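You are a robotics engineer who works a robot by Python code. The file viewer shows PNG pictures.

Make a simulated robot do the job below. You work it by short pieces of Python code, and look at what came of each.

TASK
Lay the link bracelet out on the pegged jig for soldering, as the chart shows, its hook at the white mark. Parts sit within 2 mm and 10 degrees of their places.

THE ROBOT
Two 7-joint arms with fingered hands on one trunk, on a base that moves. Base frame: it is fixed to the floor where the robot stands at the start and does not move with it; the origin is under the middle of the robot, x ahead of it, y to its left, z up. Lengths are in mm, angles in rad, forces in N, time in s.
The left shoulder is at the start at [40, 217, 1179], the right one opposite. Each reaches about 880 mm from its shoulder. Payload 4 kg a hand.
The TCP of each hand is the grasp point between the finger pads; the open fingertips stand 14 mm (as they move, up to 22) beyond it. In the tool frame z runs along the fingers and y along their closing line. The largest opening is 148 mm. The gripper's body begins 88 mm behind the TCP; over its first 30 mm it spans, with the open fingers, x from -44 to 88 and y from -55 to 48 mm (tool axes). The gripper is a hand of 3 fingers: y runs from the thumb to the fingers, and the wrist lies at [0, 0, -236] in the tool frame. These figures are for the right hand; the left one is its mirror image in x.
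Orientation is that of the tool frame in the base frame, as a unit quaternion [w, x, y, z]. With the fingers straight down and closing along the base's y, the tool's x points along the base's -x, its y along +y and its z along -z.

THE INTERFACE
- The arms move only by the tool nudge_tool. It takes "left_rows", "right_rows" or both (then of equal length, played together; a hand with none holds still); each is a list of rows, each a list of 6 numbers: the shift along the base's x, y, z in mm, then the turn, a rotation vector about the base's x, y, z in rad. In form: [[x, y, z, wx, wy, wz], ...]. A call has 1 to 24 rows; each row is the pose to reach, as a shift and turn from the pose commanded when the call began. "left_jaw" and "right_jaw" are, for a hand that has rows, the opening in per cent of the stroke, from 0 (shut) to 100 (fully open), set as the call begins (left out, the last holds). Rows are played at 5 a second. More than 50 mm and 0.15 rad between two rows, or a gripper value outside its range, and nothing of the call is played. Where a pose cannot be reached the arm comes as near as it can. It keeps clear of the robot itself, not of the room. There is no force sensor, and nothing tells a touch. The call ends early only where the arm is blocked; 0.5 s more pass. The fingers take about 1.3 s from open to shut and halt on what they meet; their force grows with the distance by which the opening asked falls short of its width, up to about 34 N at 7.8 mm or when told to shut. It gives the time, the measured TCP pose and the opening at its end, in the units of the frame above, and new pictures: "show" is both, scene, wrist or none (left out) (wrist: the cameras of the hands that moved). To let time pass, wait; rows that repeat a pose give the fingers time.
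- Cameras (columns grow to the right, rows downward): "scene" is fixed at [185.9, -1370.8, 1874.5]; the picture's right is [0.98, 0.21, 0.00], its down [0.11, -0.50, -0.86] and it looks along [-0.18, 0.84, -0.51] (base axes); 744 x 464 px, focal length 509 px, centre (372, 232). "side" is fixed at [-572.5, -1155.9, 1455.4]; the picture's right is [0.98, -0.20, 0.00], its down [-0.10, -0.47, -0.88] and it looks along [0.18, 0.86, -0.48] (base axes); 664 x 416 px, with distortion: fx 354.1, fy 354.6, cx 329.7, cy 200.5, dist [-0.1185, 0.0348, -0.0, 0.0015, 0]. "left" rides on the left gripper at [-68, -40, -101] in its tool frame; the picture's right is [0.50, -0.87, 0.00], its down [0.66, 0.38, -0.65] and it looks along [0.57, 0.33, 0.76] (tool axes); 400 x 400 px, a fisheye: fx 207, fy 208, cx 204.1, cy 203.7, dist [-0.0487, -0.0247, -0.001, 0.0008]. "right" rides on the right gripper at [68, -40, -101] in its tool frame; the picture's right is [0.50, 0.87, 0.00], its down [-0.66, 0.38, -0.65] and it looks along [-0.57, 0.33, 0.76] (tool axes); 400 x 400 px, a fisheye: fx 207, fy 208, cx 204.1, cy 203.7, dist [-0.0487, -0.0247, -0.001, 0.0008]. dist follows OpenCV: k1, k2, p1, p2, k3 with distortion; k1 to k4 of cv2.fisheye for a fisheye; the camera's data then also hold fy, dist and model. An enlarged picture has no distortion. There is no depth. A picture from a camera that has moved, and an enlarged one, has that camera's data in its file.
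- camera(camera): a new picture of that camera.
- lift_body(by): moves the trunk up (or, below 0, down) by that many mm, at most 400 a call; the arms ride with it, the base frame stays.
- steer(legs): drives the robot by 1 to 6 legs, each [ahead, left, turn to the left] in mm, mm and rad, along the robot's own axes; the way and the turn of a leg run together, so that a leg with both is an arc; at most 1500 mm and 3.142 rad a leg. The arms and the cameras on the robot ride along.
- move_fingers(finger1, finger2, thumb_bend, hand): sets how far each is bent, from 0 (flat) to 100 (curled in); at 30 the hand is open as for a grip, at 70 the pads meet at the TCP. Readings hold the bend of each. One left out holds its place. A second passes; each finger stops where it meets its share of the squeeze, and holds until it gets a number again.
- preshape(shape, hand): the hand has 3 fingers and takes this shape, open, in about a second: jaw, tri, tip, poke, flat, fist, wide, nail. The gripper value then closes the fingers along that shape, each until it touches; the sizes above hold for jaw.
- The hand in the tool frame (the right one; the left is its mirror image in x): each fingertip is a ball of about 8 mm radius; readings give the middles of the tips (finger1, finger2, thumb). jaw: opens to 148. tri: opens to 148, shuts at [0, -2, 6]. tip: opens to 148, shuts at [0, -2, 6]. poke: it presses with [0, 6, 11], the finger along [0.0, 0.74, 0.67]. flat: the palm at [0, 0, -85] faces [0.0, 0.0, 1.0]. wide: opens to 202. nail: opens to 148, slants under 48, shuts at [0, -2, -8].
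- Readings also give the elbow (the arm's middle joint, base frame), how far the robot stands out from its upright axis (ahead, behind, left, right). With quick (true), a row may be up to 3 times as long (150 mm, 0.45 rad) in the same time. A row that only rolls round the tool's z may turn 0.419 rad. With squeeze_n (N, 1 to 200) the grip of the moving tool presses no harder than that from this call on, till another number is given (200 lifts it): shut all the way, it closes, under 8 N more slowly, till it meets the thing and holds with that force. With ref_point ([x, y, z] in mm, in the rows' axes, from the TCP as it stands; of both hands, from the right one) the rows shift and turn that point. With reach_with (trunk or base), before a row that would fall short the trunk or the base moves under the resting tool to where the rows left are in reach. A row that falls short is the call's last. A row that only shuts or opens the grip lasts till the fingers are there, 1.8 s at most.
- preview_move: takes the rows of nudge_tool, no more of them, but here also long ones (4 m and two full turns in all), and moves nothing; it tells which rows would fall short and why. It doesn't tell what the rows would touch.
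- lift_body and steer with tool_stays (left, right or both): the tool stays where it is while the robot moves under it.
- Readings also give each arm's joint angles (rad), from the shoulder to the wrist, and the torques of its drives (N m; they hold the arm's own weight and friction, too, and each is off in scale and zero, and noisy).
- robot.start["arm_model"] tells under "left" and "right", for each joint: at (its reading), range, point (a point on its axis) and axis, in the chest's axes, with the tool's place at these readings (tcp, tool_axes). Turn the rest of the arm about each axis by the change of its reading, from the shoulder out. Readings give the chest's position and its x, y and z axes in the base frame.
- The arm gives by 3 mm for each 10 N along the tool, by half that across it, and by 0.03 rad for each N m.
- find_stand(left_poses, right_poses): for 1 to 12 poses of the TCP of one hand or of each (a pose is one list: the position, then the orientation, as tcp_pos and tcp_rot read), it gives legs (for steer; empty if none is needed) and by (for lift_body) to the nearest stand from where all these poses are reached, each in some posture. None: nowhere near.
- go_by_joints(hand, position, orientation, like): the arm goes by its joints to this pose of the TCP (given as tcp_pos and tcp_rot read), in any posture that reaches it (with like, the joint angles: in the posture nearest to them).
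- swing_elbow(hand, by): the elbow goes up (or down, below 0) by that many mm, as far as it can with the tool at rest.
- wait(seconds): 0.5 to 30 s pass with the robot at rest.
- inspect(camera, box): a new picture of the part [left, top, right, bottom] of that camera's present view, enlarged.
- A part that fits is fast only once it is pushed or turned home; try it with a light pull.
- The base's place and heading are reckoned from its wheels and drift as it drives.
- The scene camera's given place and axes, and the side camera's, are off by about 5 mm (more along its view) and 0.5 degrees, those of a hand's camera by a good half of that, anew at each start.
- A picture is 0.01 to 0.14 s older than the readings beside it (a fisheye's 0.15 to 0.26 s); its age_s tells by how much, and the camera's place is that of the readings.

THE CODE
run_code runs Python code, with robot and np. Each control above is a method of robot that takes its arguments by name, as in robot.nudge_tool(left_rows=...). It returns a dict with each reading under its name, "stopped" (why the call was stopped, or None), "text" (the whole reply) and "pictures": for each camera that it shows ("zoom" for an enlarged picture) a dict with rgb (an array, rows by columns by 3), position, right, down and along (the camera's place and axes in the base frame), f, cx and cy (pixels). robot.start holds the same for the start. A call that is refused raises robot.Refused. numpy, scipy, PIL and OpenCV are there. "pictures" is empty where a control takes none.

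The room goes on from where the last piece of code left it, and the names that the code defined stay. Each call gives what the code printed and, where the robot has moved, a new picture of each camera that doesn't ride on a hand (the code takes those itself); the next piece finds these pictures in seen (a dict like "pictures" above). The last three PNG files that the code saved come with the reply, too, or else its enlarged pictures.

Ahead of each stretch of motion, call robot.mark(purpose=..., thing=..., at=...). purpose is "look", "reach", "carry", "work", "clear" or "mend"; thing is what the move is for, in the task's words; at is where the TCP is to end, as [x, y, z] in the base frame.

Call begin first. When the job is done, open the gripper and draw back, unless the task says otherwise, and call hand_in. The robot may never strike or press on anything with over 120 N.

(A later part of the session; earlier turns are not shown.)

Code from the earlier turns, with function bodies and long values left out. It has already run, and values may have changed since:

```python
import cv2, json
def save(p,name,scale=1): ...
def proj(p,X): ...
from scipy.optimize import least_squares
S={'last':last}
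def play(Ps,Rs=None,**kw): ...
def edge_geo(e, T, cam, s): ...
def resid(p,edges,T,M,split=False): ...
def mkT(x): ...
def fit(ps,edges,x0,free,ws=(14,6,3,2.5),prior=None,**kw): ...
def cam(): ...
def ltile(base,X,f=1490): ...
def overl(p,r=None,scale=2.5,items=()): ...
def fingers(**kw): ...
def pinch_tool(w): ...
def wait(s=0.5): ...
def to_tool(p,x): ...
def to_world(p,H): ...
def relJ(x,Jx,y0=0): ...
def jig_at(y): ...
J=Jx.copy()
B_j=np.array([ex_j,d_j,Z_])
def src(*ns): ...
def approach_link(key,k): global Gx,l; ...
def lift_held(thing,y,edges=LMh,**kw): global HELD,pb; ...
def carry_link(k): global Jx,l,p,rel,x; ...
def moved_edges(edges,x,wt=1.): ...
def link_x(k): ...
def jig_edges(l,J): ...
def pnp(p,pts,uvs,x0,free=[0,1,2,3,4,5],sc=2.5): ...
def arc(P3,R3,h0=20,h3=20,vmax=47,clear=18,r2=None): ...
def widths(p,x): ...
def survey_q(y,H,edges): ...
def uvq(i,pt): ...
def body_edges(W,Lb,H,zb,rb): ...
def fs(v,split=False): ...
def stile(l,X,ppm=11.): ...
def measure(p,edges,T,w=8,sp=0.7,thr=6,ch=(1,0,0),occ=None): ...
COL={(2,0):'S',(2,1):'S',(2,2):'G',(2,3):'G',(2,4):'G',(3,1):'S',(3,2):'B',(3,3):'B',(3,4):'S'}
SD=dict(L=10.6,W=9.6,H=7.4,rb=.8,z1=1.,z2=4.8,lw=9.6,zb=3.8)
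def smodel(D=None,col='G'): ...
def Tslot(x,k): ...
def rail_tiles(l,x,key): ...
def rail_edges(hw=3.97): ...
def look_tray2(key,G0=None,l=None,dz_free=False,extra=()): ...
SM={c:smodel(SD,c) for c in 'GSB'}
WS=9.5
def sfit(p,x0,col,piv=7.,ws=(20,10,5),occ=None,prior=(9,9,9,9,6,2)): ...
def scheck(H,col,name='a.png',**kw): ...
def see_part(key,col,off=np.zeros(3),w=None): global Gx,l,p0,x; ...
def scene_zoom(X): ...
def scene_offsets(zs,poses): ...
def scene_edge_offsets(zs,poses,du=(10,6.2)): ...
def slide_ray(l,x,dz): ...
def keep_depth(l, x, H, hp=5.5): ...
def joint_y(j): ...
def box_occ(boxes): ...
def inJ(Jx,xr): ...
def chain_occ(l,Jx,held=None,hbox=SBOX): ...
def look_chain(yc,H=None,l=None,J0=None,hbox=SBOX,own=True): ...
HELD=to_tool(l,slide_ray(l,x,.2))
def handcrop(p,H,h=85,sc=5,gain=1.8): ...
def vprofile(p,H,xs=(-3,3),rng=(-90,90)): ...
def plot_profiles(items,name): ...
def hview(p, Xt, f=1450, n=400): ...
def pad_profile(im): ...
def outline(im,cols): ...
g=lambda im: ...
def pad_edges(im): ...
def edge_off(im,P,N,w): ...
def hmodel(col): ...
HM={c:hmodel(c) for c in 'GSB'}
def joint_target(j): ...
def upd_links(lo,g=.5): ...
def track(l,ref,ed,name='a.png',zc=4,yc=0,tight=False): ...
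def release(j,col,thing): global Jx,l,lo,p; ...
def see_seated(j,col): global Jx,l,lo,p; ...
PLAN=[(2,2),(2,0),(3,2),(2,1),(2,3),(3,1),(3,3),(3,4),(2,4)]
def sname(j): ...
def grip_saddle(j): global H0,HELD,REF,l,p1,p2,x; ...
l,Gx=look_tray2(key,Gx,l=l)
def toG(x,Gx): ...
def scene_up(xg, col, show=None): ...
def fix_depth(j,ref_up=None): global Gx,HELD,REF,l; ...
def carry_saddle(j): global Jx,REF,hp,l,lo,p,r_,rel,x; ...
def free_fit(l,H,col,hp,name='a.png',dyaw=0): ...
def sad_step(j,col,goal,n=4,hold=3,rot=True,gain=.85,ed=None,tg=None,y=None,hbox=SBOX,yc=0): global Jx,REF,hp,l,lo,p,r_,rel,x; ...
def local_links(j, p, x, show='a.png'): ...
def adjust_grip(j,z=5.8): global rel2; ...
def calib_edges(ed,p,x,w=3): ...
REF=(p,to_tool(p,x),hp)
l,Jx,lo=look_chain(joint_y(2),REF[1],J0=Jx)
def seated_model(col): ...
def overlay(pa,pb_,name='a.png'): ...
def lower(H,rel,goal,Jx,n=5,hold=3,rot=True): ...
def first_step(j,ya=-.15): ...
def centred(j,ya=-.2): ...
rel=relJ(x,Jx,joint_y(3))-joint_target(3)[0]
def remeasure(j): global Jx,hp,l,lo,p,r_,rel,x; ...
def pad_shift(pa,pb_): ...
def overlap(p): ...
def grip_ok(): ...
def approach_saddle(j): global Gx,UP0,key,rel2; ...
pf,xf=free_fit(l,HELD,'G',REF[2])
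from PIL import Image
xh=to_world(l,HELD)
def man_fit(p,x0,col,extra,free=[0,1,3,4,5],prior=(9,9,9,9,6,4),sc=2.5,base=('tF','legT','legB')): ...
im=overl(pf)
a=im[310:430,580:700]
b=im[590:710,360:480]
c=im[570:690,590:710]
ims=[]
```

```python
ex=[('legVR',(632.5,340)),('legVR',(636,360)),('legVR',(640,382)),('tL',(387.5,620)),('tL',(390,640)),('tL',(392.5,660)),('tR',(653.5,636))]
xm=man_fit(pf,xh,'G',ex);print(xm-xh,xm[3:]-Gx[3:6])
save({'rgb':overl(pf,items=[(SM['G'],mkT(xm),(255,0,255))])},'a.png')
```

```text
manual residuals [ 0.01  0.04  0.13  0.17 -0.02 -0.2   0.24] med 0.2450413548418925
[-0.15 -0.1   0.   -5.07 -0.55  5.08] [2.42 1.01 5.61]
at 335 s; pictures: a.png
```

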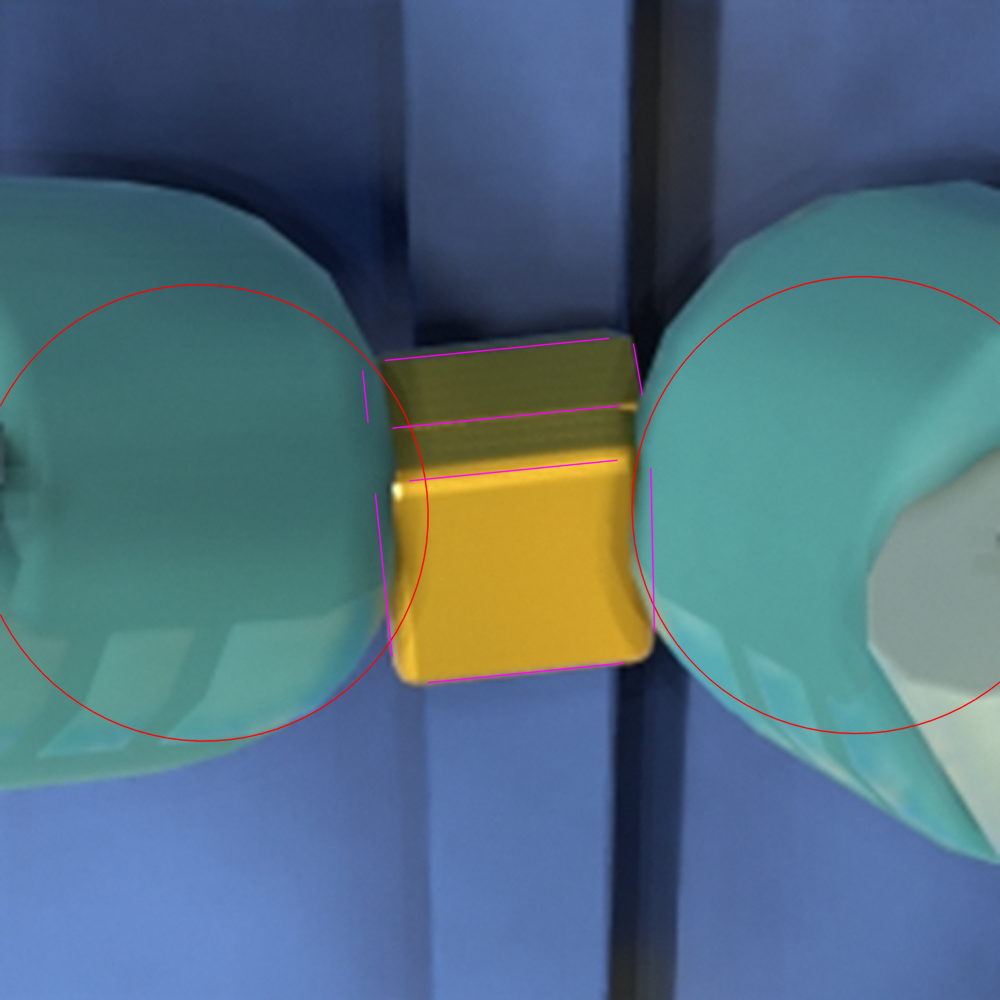

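```python
HELD=to_tool(l,xm);REF=(pf,HELD,REF[2])
wait(1.5);l=cam();p,x,hp,r_=track(l,REF,SM['G'])
print(x[3:]-Gx[3:6],overlap(p))
Image.fromarray(np.hstack([handcrop(pf,HELD,sc=4),handcrop(p,HELD,sc=4)])).save('b.png')
```

```text
t 336.1 bend [67.0, 42.0, 67.0] tips [[-11.2, 5.1, 6.1], [0.0, -15.3, 6.3]] dist 23.27 [626.4, 156.6, 827.8]
pads [[0.7, -0.3], [-0.2, 0.0]] in hand dx dz yaw pitch roll [-0.03  0.04  0.18  0.25  0.03] pinch height 5.42 {'tL': (0.2, 2), 'tF': (0.0, 10), 'legB': (-0.0, 11), 'legT': (-0.0, 11), 'legVR': (-0.0, 3)}
[2.57 1.28 5.64] 1.0614112805531009
at 336 s; pictures: scene, side, a.png, b.png
```

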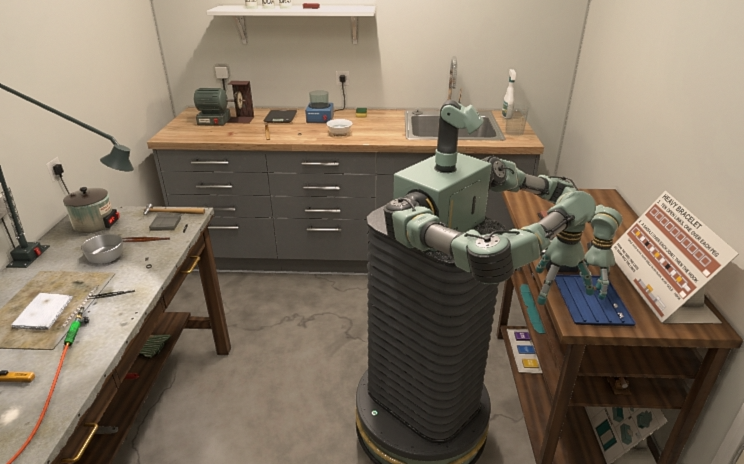

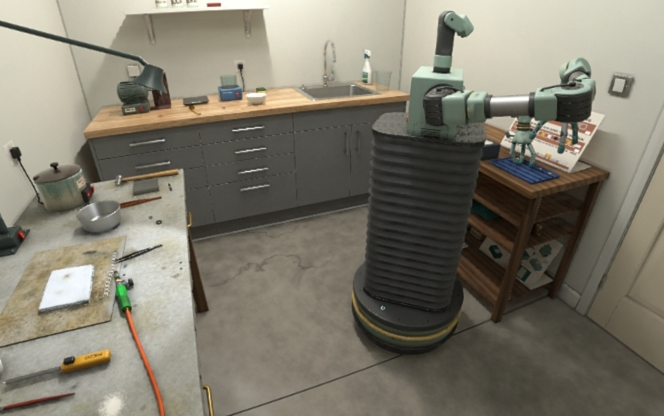

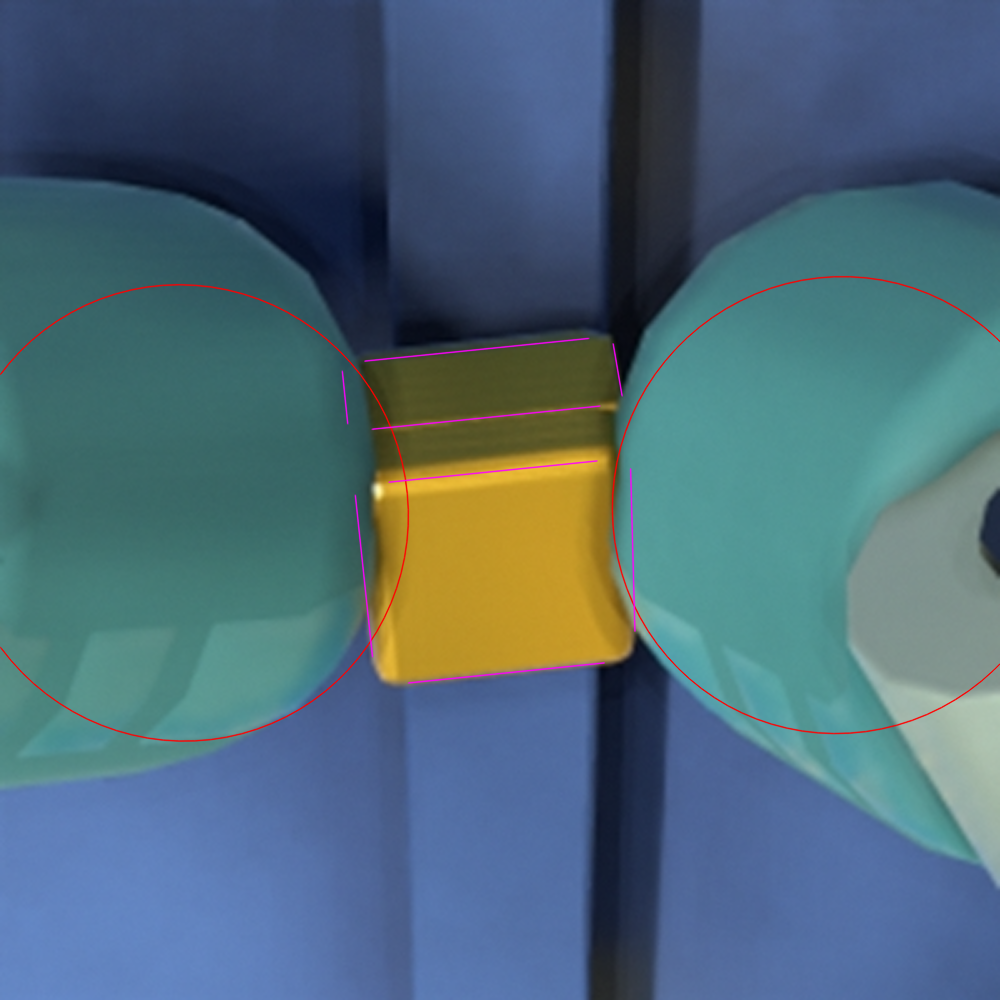

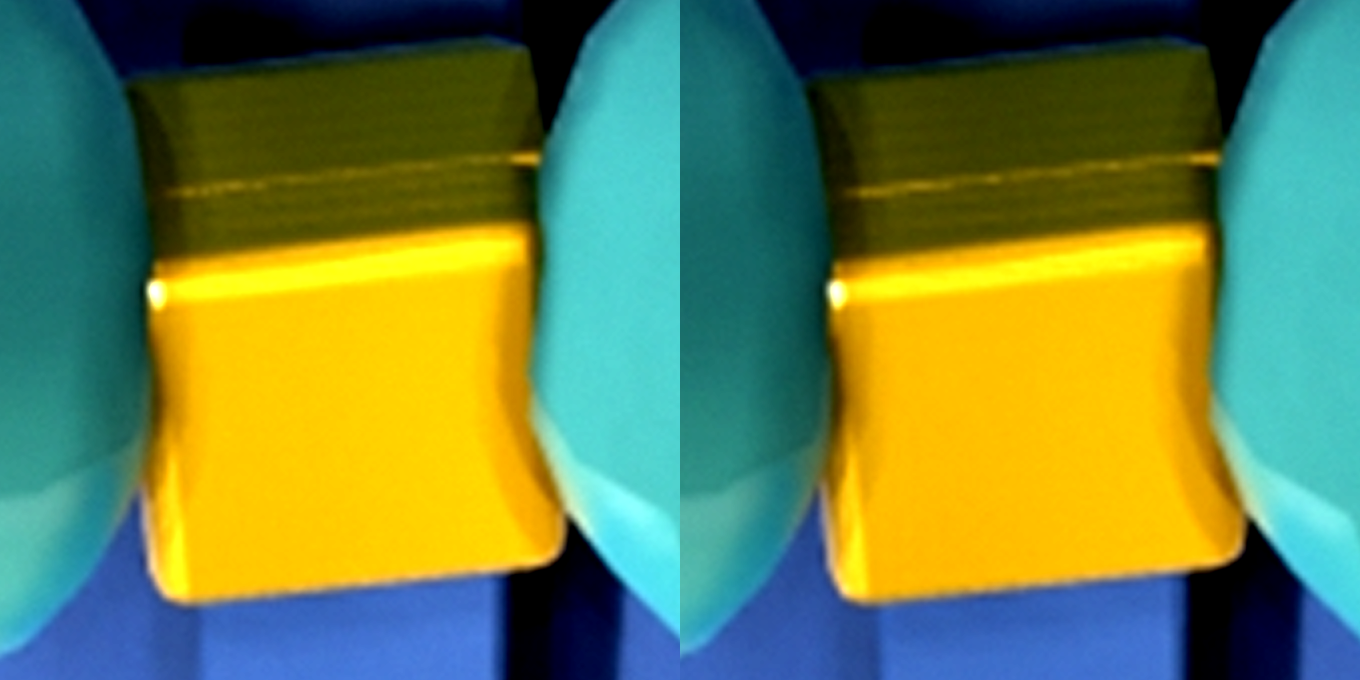

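```python
S['roll']=2.8
_jt0=joint_target
def joint_target(j):
    t,a,b=_jt0(j);t[5]=S.get('roll',0);return t,a,b
def tool_for6(H,x6):
    R_,t_=mkT(x6);R=R_@H[0].T;return t_-R@H[1],R
def carry_saddle(j,ya=0):
    global l,Jx,lo,p,x,hp,rel,REF,r_
    col=COL[PLAN[j]];tg=joint_target(j)[0]
    R,t=mkT(np.r_[J[:4],0,0]);Pt,Rt_=tool_for6(HELD,np.r_[t+R@np.array([tg[0],joint_y(j)+tg[1]+ya,17]),J[3]+tg[3],0,tg[5]])
    Ps,Rs=arc(Pt+S['joff'],Rt_,h0=70,h3=70);play(Ps+Ps[-1:]*4,Rs+Rs[-1:]*4)
    l,Jx,lo=look_chain(joint_y(j),HELD);upd_links(lo)
    p,x,hp,r_=track(l,REF,HM[col]);tg=joint_target(j);rel=relJ(x,Jx,joint_y(j))-tg[0];print('REL',rel,'target',tg,'overlap',overlap(p))
    S['joff']=S['joff']-0.4*(rel[:3]-[0,ya,17])@B_j;S['ref0']=REF;REF=(p,to_tool(p,x),hp)
    Image.fromarray(np.hstack([handcrop(S['ref0'][0],S['ref0'][1],sc=4),handcrop(p,REF[1],sc=4)])).save('b.png')
HELD=to_tool(p,x);REF=(p,HELD,hp)
robot.mark(purpose='carry',thing=sname(4)+' to its joint',at=jig_at(joint_y(4)))
carry_saddle(4,-.7)
```

```text
arc len 489 rows 15 step 43 up 140 80 part clear 23 top 925
t 340.0 stopped None tcp [534.2 571.5 857.8] err [-2.21 -0.79  0.68] rot err deg [0.24 0.17 0.22]
L2 [0.26 0.18 1.23] n57  L3 [ 0.32  0.16 -0.26] n57  L4 [ 0.35  0.42 -0.02] n87  L6 [-0.11  0.41 -0.05] n57  L7 [-0.38  0.37  0.25] n117
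chain [515.65 669.24 828.8   11.82   0.05  -0.27] 601 0.23
pads [[1.5, 0.2], [0.1, -0.1]] in hand dx dz yaw pitch roll [ 0.38 -0.27  0.19 -0.57  0.01] pinch height 5.69 {'tF': (0.2, 10), 'legVR': (0.0, 3), 'tip': (0.0, 12), 'band': (-0.0, 11)}
REL [-0.46 -0.2  16.23  0.27 -0.43  0.28] target (array([0.04, 0.22, 0.  , 0.  , 0.  , 2.8 ]), np.float64(0.20818097073982866), np.float64(0.20466889760929383)) overlap 1.0926050616824359
at 340 s; pictures: scene, side, a.png, b.png
```

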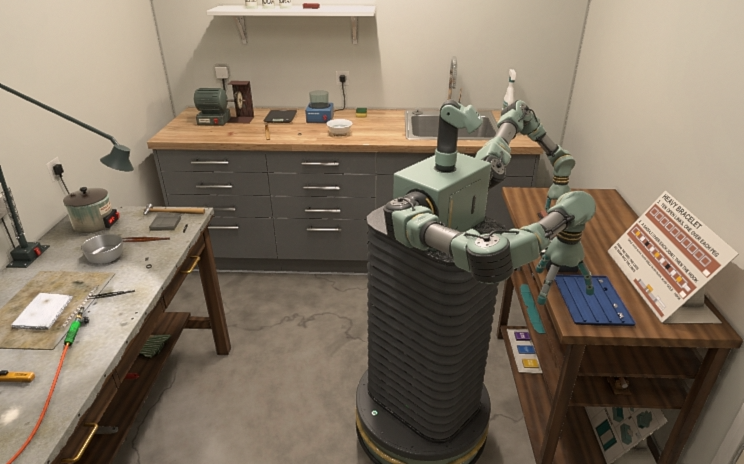

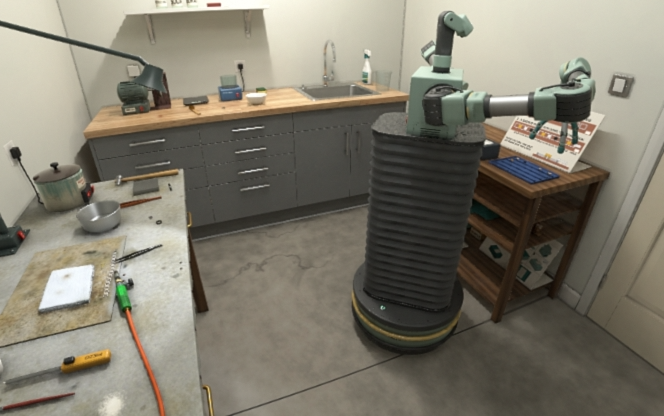

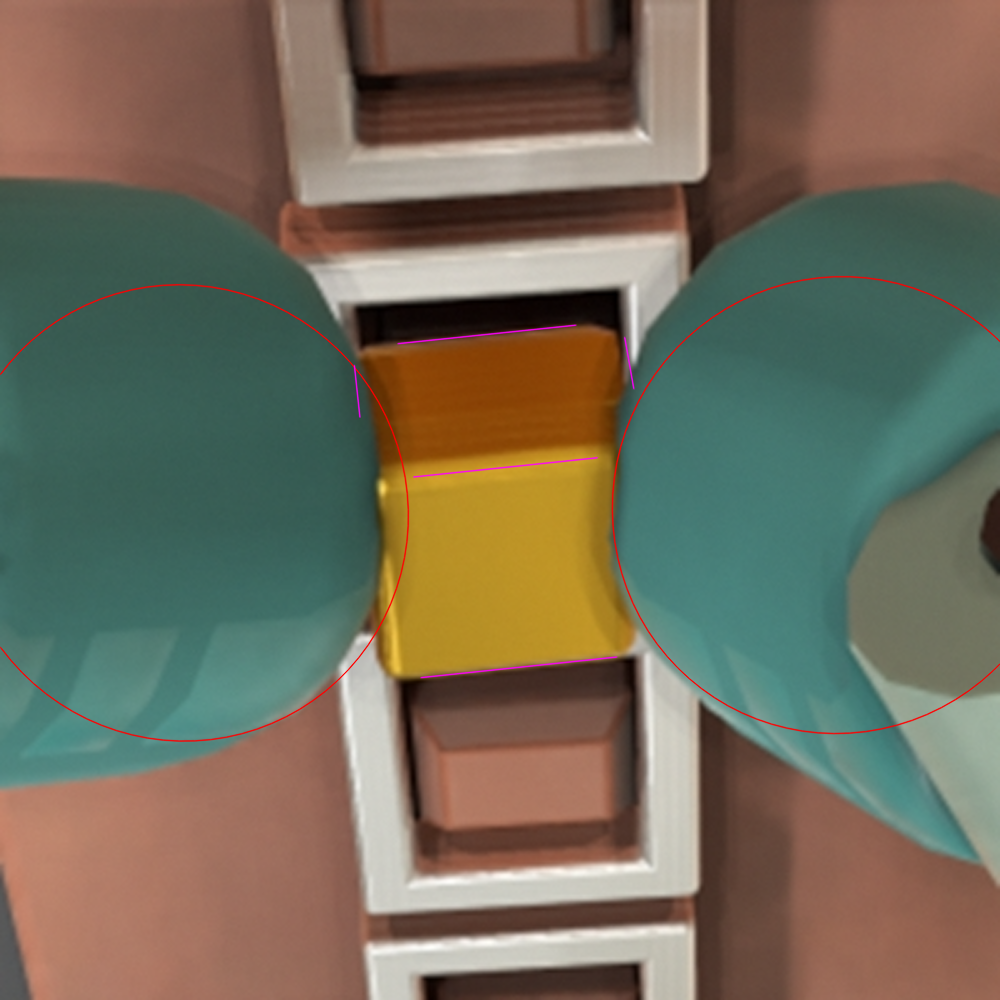

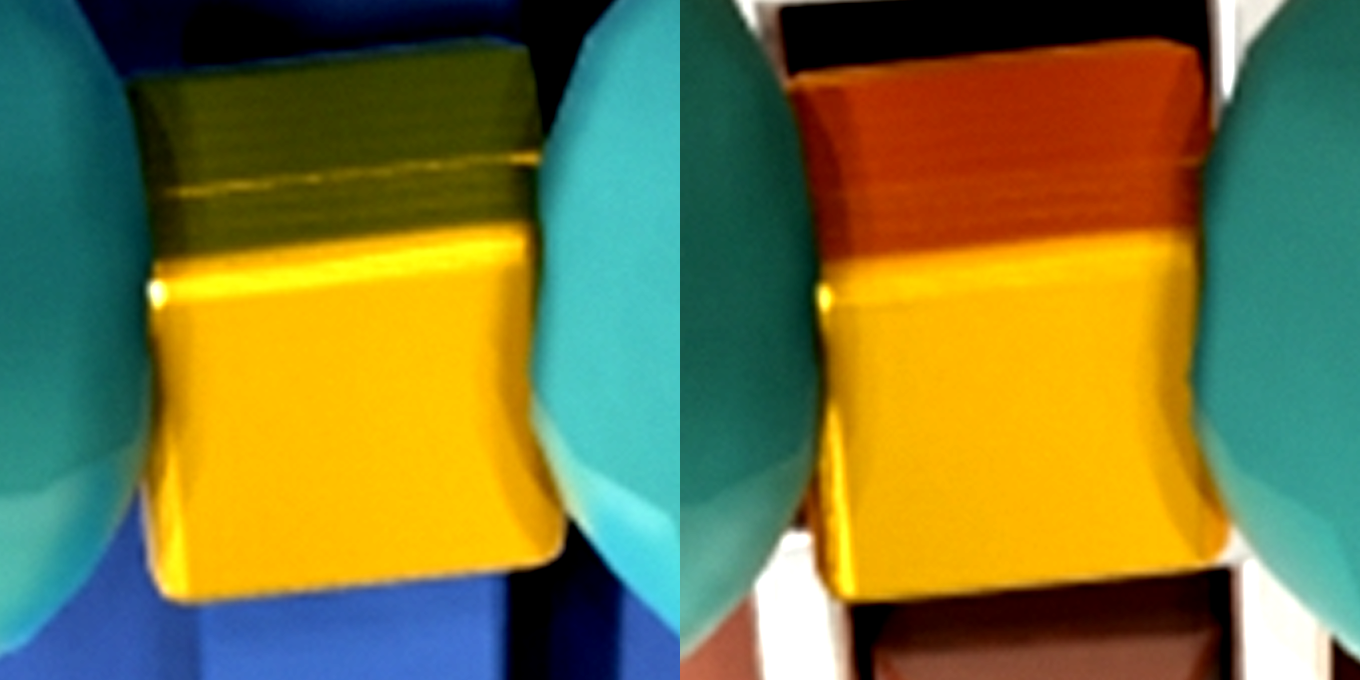

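```python
EDG=[e for e in HM['G'] if e['tag'][:4]!='legV']
p,x,hp,r_=track(l,S['ref0'],EDG);rel=relJ(x,Jx,joint_y(4))-joint_target(4)[0];print(rel);REF=(p,to_tool(p,x),hp)
S['joff']=S['joff']+0.4*np.array([.38,0,0])@B_j
z=12.4+.6-hp+.3*(rel[2]-17);print('goal z',z)
sad_step(4,'G',[0,-.8,z],n=7,hold=2,gain=.85,ed=EDG);local_links(4,p,x,'b.png');print(overlap(p))
```

```text
pads [[1.5, 0.1], [0.1, -0.1]] in hand dx dz yaw pitch roll [-0.   -0.26  0.36 -0.38  0.01] pinch height 5.68 {'tF': (0.2, 10), 'tip': (0.1, 12), 'band': (-0.2, 11)}
[-0.84 -0.18 16.26  0.42 -0.24  0.29]
goal z 7.099333931344901
t 341.9 stopped None tcp [534.7 570.6 850.4] err [-2.46 -1.27  2.46] rot err deg [0.02 0.21 0.15]
L2 [0.23 0.22 1.19] n57  L3 [ 0.33  0.17 -0.26] n57  L4 [ 0.36  0.51 -0.01] n54  L6 [-0.11  0.35 -0.31] n105  L7 [-0.35  0.33  0.01] n117
chain [515.91 669.57 827.26  11.86  -0.     0.04] 603 0.13
pads [[2.4, -0.4], [-0.8, -0.3]] in hand dx dz yaw pitch roll [-0.    0.05  0.02 -0.    0.01] pinch height 5.63 {'tF': (1.1, 10), 'tip': (0.3, 12), 'band': (-0.2, 12)}
REL [ 0.08 -1.09  8.26 -0.06 -0.19 -0.22] arm err [ 0.21 -0.38  1.16] touch at 4.92
link y {4: {'oF': 0.35, 'iF': 0.56}, 5: {'oF': -0.0}} table 0.43 0.01
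1.098215045307387
at 342 s; pictures: scene, side, a.png, b.png
```

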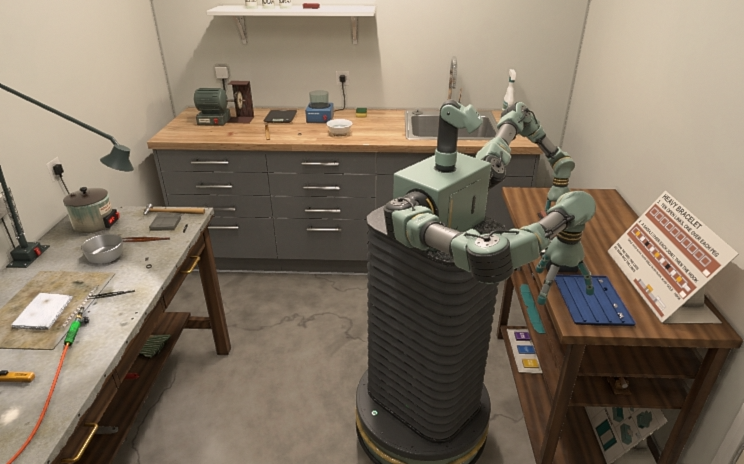

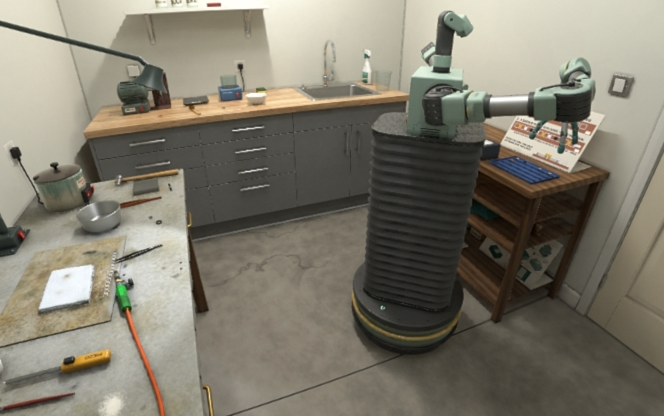

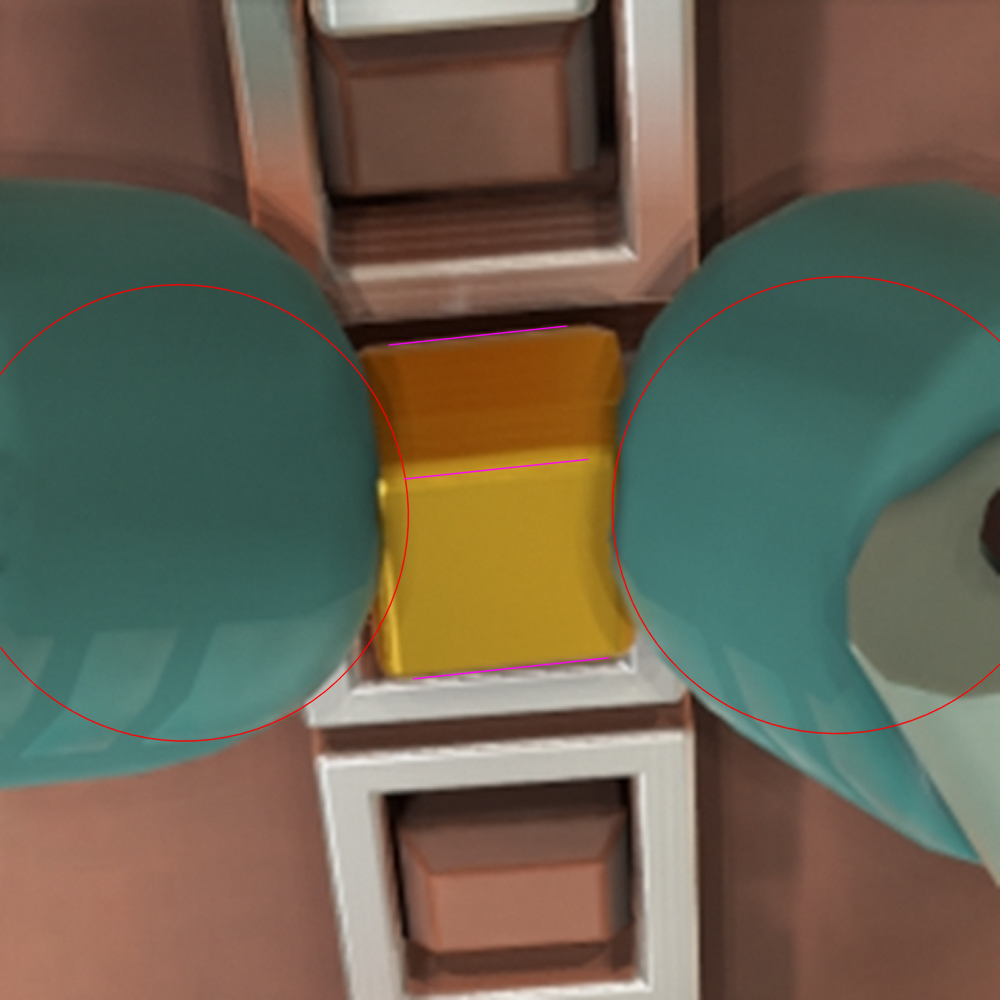

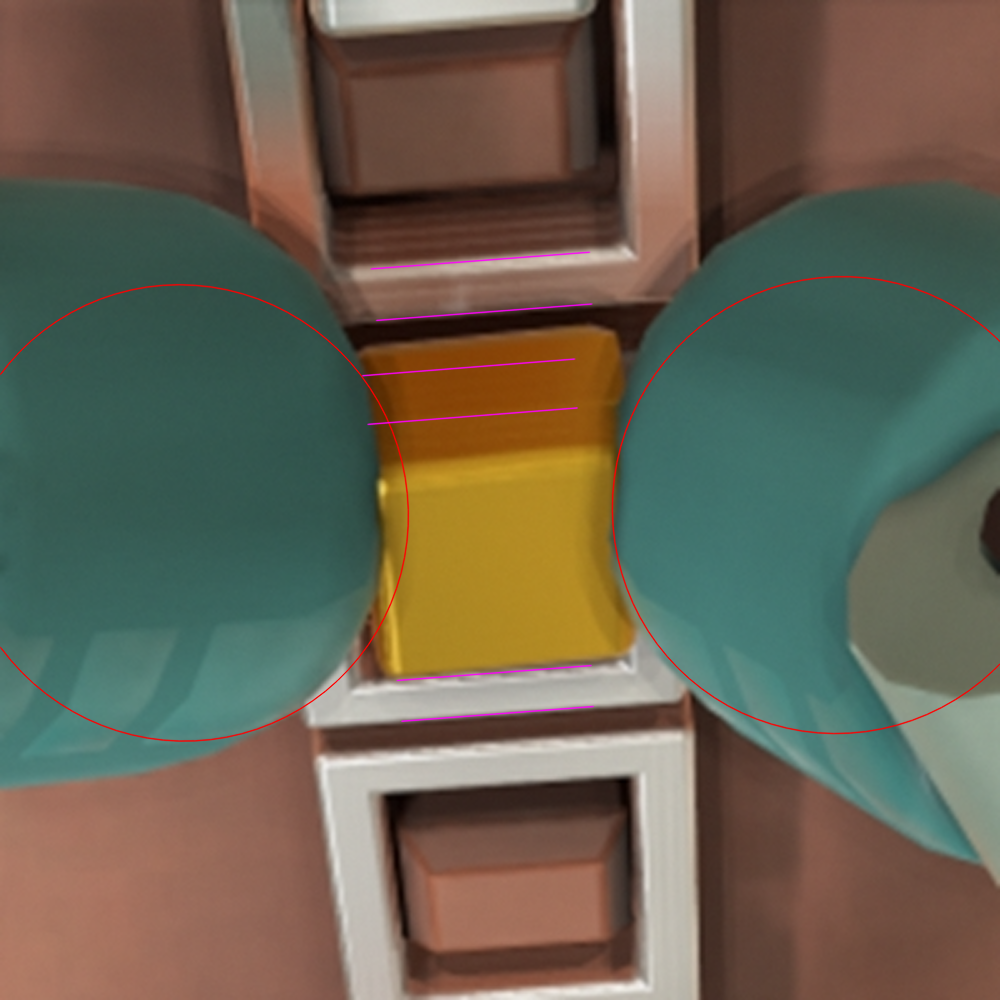

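```python
sad_step(4,'G',[0.05,-.95,6.9],n=3,hold=3,gain=1,ed=EDG,rot=False);local_links(4,p,x,None);print(overlap(p))
```

```text
t 343.7 stopped None tcp [536.1 572.3 846.8] err [-1.    0.3   0.23] rot err deg [0.02 0.21 0.15]
L2 [0.15 0.25 1.17] n56  L3 [ 0.32  0.17 -0.44] n57  L4 [0.36 0.19 0.98] n45  L6 [-0.09  0.34 -0.04] n117  L7 [-0.33  0.27 -0.15] n117
chain [515.07 669.58 827.28  11.9   -0.    -0.08] 628 0.22
pads [[-3.6, -3.7], [10.5, -8.6]] in hand dx dz yaw pitch roll [ 0.   -0.28 -0.04  0.19 -0.01] pinch height 5.96 {'tF': (-0.5, 10), 'tip': (0.1, 12), 'band': (-0.1, 12)}
REL [ 0.16 -0.24  6.29 -0.13  0.01 -0.07] arm err [ 0.11  0.71 -0.61] touch at 4.59
link y {4: {'iF': 0.17}, 5: {'oF': -0.03, 'iF': 0.06}} table 0.43 0.01
0.3057154775728188
at 344 s; pictures: scene, side, a.png
```

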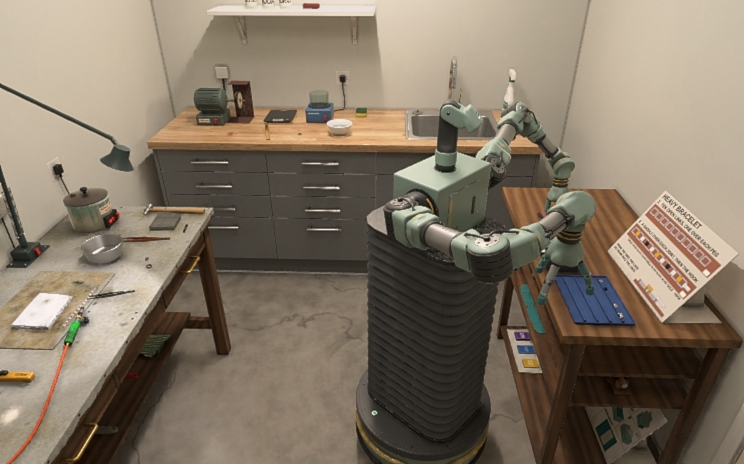

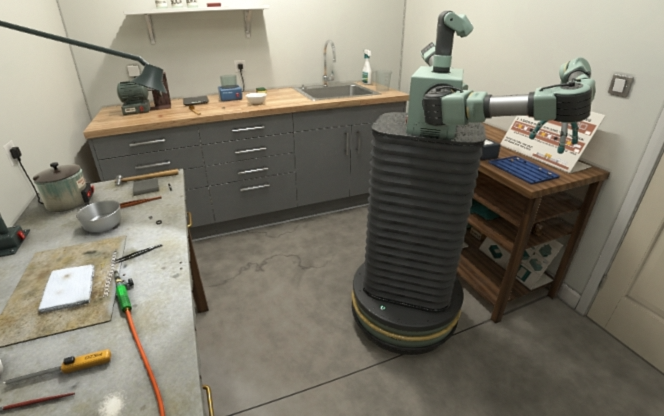

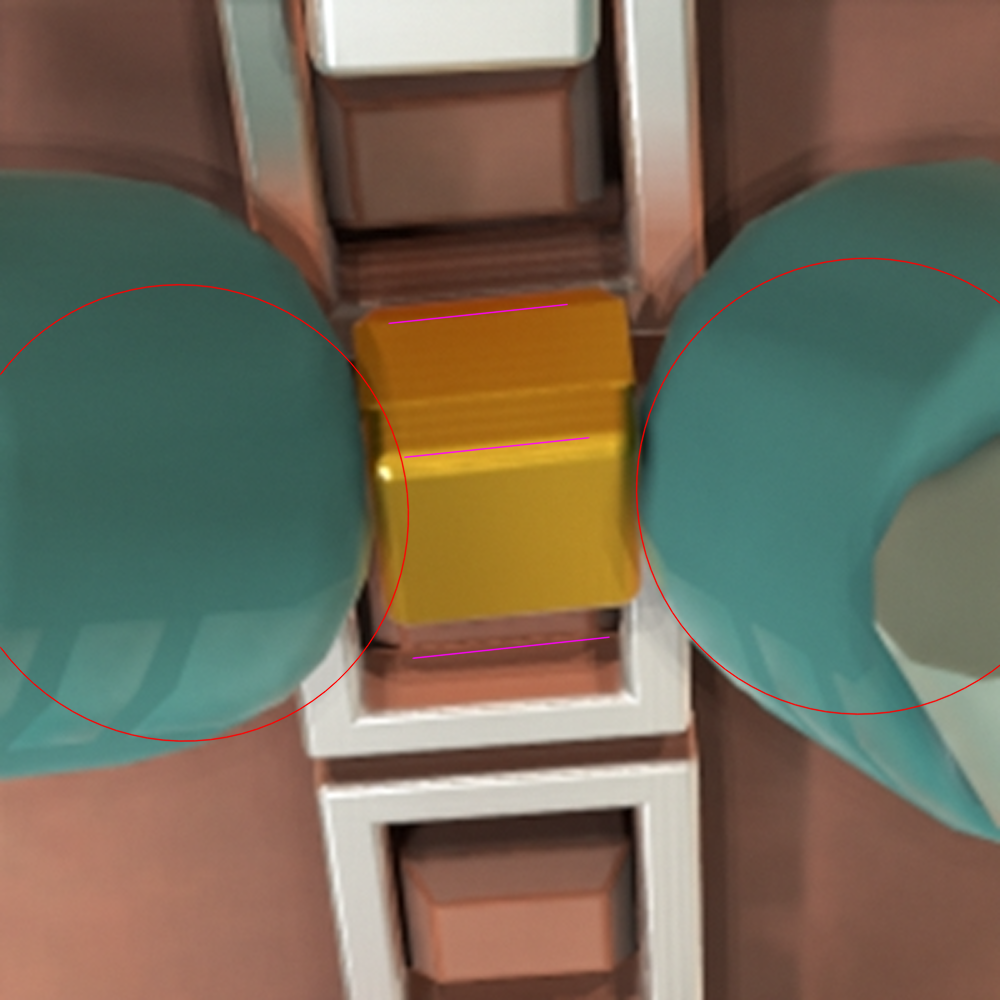

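```python
ed=HM['G']+[dict(e,thr=2) for e in SM['G'] if e['tag'] in('legT','tL','tR')]
pts=[[-4.82,5.21,4.32],[4.82,5.21,4.32],[-4.82,5.21,.75],[4.82,5.21,.75],[0,4.93,6.94],[-4.3,-5.0,6.9],[4.3,-5.0,6.9]]
uv=[(359,409),(635,381),(355,328),(627,301),(503,456),(402,623),(630,602)]
x1,e_=pnp(p,pts,uv,x,free=[0,1,3,4,5]);print(relJ(x1,Jx,joint_y(4)),e_)
x2,inf=fit(p,ed,x1,[0,1,3,4,5],ws=(4,2.5),thr=3);print(relJ(x2,Jx,joint_y(4)),inf['n'],inf['med'],{ed[i]['tag']:(round(float(np.median(r)),1),len(r)) for i,r in resid(p,ed,mkT(x2),inf['M'][0],True).items()})
x3,inf=fit(p,ed,x2,[0,1,2,3,4,5],ws=(2.5,2.5),thr=3);print(relJ(x3,Jx,joint_y(4)),inf['n'],inf['med'])
save({'rgb':overl(p,items=[(ed,mkT(x2),(255,0,255))])},'a.png')
Image.fromarray(handcrop(p,to_tool(p,x2),h=110,sc=4,gain=1.4)).save('b.png')
print('pinch in jig',(l['tcp']+l['Rt']@pinch_tool(WS)-Jx[:3])@mkT(Jx)[0]-[0,joint_y(4),0]);print(S['last']['text'][:900])
```

```text
[ 0.65  1.84  6.29  0.28 13.3   1.08] 2.5976965380030776
[ 0.58  1.73  6.29  0.39 12.78  0.89] 59 0.2539724881842397 {'tF': (-0.0, 10), 'legVL': (-0.9, 2), 'legVR': (-0.1, 6), 'tip': (-0.2, 12), 'band': (-0.3, 10), 'tL': (-0.5, 7), 'tR': (-1.1, 1), 'legT': (-0.4, 11)}
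[ 0.58  1.5   6.04  0.22 12.71  0.95] 59 0.22023587615456094
pinch in jig [-0.94  0.76 12.15]
time: 343.7
left_tcp_pos: [536.1, 572.3, 846.8]
left_tcp_rot: [0.066, 0.896, -0.433, 0.072]
left_finger_gap: 10.1
left_shape: fingers
left_bend: [67.0, 42.0, 67.0]
left_fingertips: [[-11.2, 5.1, 6.1], [51.9, 29.8, 5.9], [0.2, -16.2, 7.1]]
left_joint angles: [0.824, 2.032, -1.676, 1.637, -1.155, 0.86, 0.229]
left_joint torques: [-1.48, 13.05, 5.1, -2.53, 0.04, 0.03, -0.21]
left_elbow: [307.8, 581.1, 1270.0]
right_tcp_pos: [428.2, -201.5, 1060.8]
right_tcp_rot: [-0.001, 0.273, 0.962, 0.001]
right_finger_gap: 147.8
right_shape: jaw
right_bend: [30.0, 30.0, 30.0]
right_fingertips: [[71.4, 41.4, 6.4], [-71.5, 41.0, 6.5], [0.6, -81.4, 5.7]]
right_joint angles: [1.772, 0.367, -1.449, 1.785, -2.077, 2.126, 2.288]
right_joint torques: [16.71, -0.25, 6.22, -0.1, -0.03, -0.02, -0.11]
right_elbow: [231.4, -398.2, 1251.6]
left joints allow a turn about the tool's z of: [3.316, -4.538]
trunk travel le
at 344 s; pictures: a.png, b.png
```

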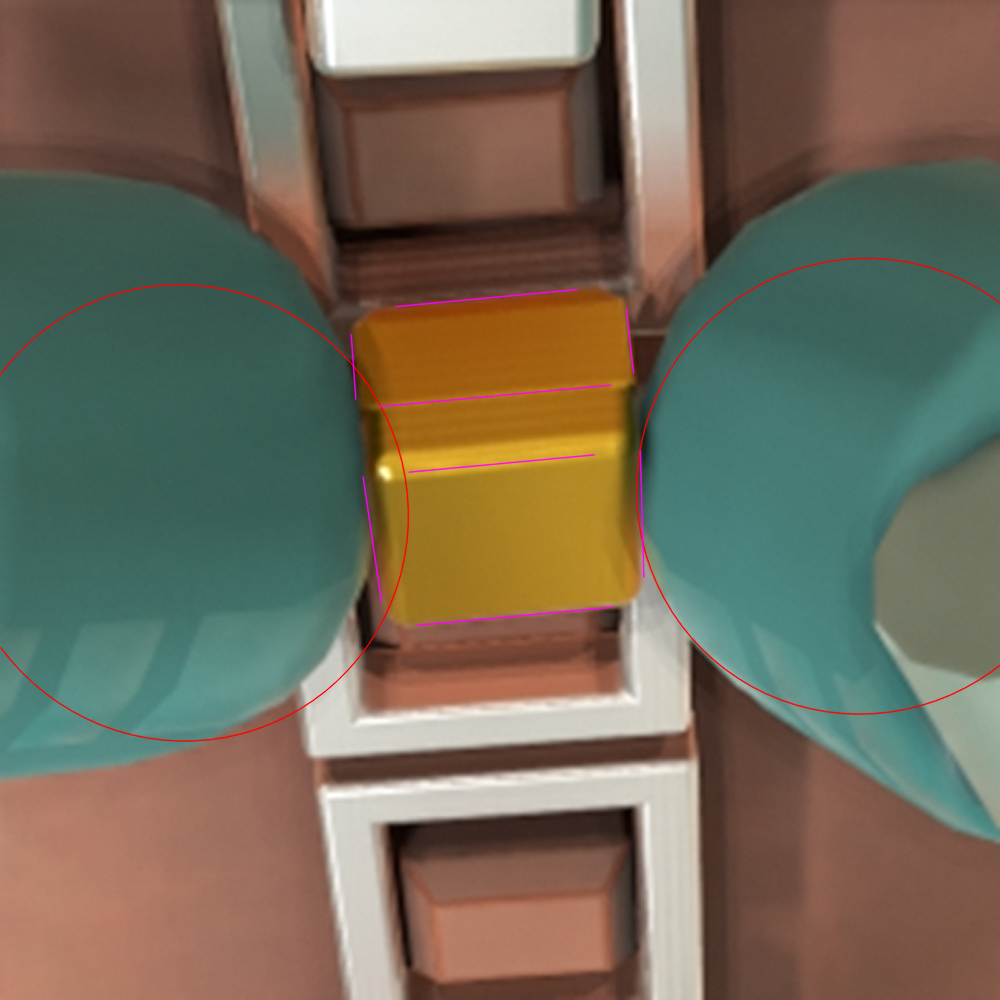

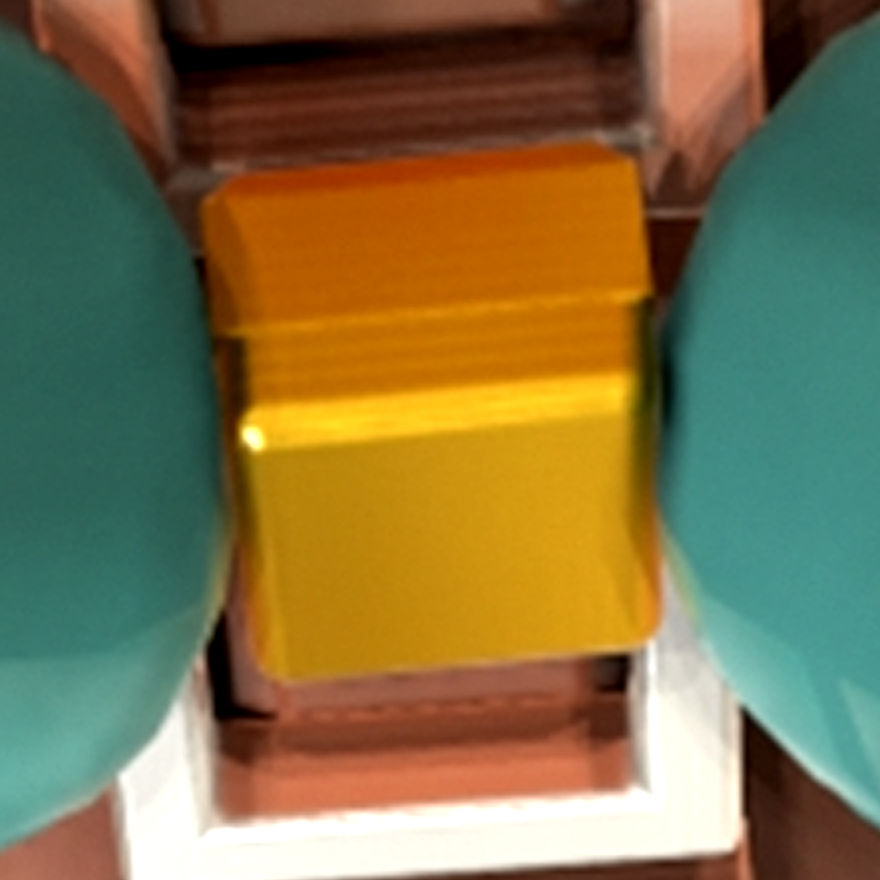

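```python
robot.mark(purpose='mend',thing=sname(4)+' pitched in the pinch',at=[float(v) for v in l['tcp']])
H1=to_tool(p,x3);pa=p
fingers(finger1=67.2,thumb_bend=67.2);wait(.5)
l=cam();x0=to_world(l,H1);p=ltile(l,x0[:3]+[0,0,4],1490);print(pad_shift(pa,p),overlap(p))
save({'rgb':overl(p,items=[(ed,mkT(x0),(255,0,255))])},'a.png')
```

```text
t 345.4 None bend [67.0, 42.0, 67.0] tips [[-11.8, 6.4, 6.3], [-0.5, -12.6, 6.0]] dist 22.11
t 345.9 bend [67.0, 42.0, 67.0] tips [[-13.5, 6.8, 5.9], [0.4, -13.9, 5.7]] dist 24.93 [536.2, 572.4, 846.8]
[[ -8.41   6.95]
 [-26.03  15.37]] 0.990951629722324
at 346 s; pictures: scene, side, a.png
```

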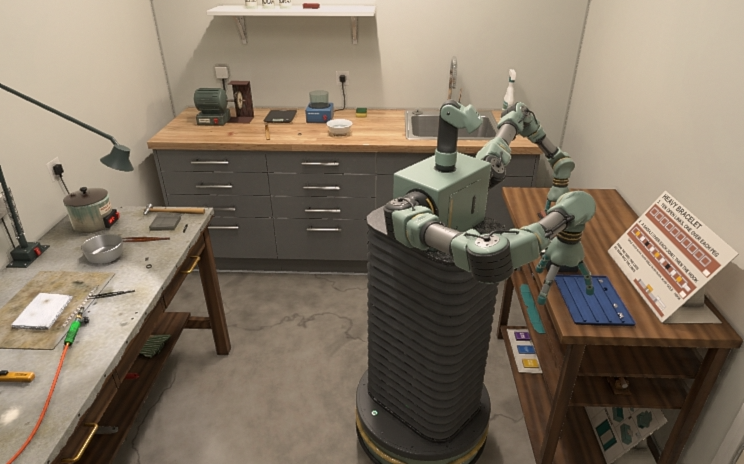

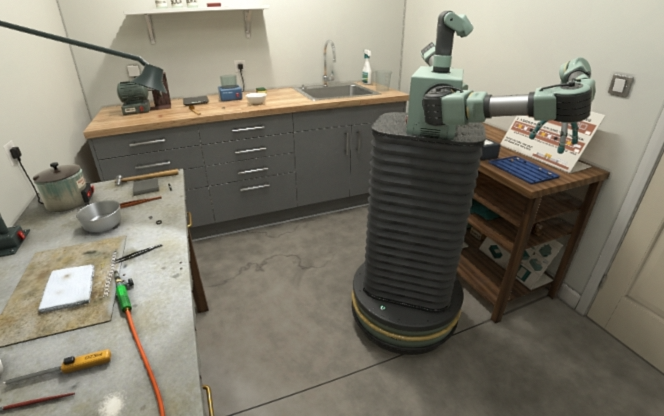

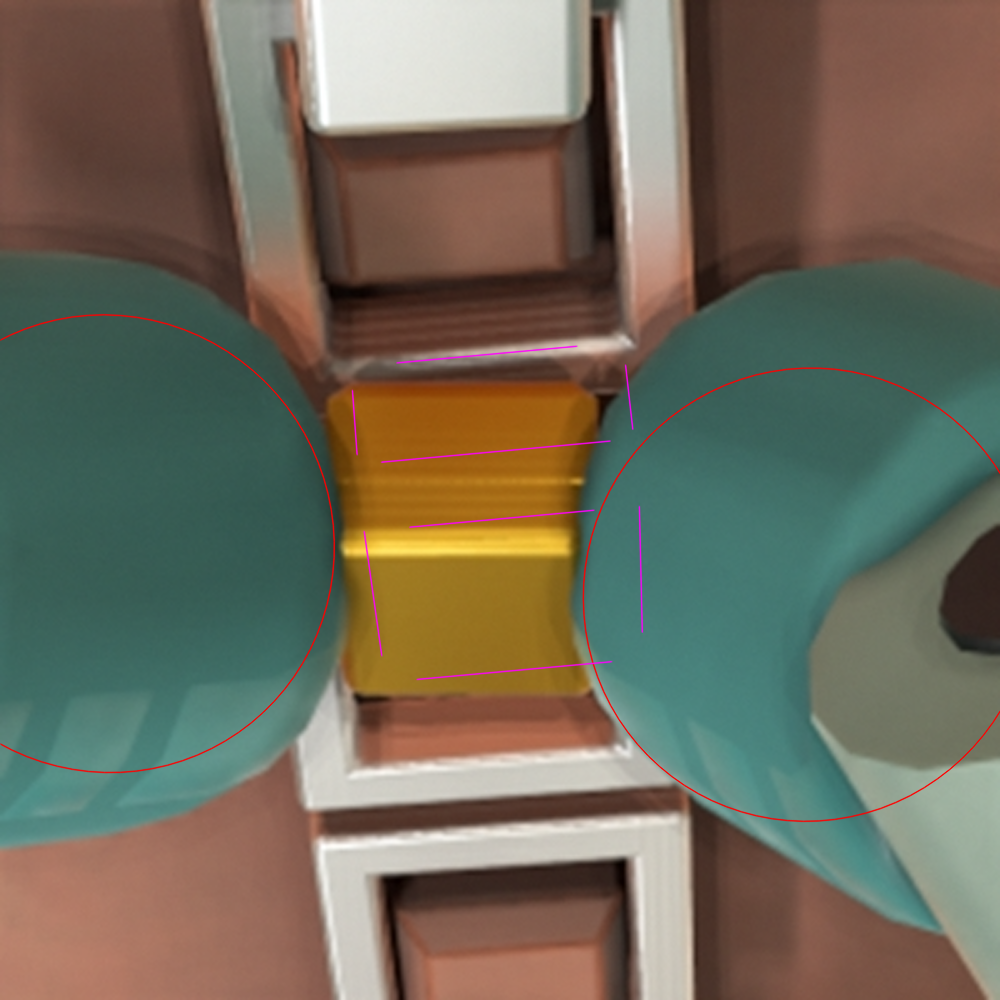

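```python
pts=[[-4.82,5.21,.75],[4.82,5.21,.75],[0,5.21,4.32],[0,4.93,6.94],[-4.3,-5.0,6.9],[4.3,-5.0,6.9]]
uv=[(328,402),(597,400),(464,481),(464,541),(353,694),(586,693)]
x1,e_=pnp(p,pts,uv,x0,free=[0,1,3,4,5]);print(relJ(x1,Jx,joint_y(4)),e_)
x2,inf=fit(p,ed,x1,[0,1,3,4,5],ws=(4,2.5),thr=3);print(relJ(x2,Jx,joint_y(4)),inf['n'],inf['med'],{ed[i]['tag']:(round(float(np.median(r)),1),len(r)) for i,r in resid(p,ed,mkT(x2),inf['M'][0],True).items()})
xm=man_fit(p,x2,'G',[('legVL',(328,404)),('legVR',(597,402)),('legVR',(597.5,415)),('tL',(343,672))],prior=(9,9,9,9,9,9),base=('tF','legT','legB'));print(relJ(xm,Jx,joint_y(4)))
save({'rgb':overl(p,items=[(ed,mkT(xm),(255,0,255))])},'a.png')
Image.fromarray(handcrop(p,to_tool(p,x2),h=100,sc=5,gain=1.4)).save('b.png')
```

```text
[-0.46  0.49  6.14 -1.83 13.45 -2.72] 2.6840261762604314
[-571.33   56.95    6.95   -6.16   14.45    0.42] 45 0.218232341035975 {'tF': (-0.0, 10), 'tip': (-0.1, 12), 'band': (-0.2, 12), 'legT': (-0.3, 11)}
manual residuals [-2.34 -0.01  5.19  0.  ] med 4.683414711269204
[-571.71   66.38    6.95   92.5    -9.3    41.45]
at 346 s; pictures: a.png, b.png
```

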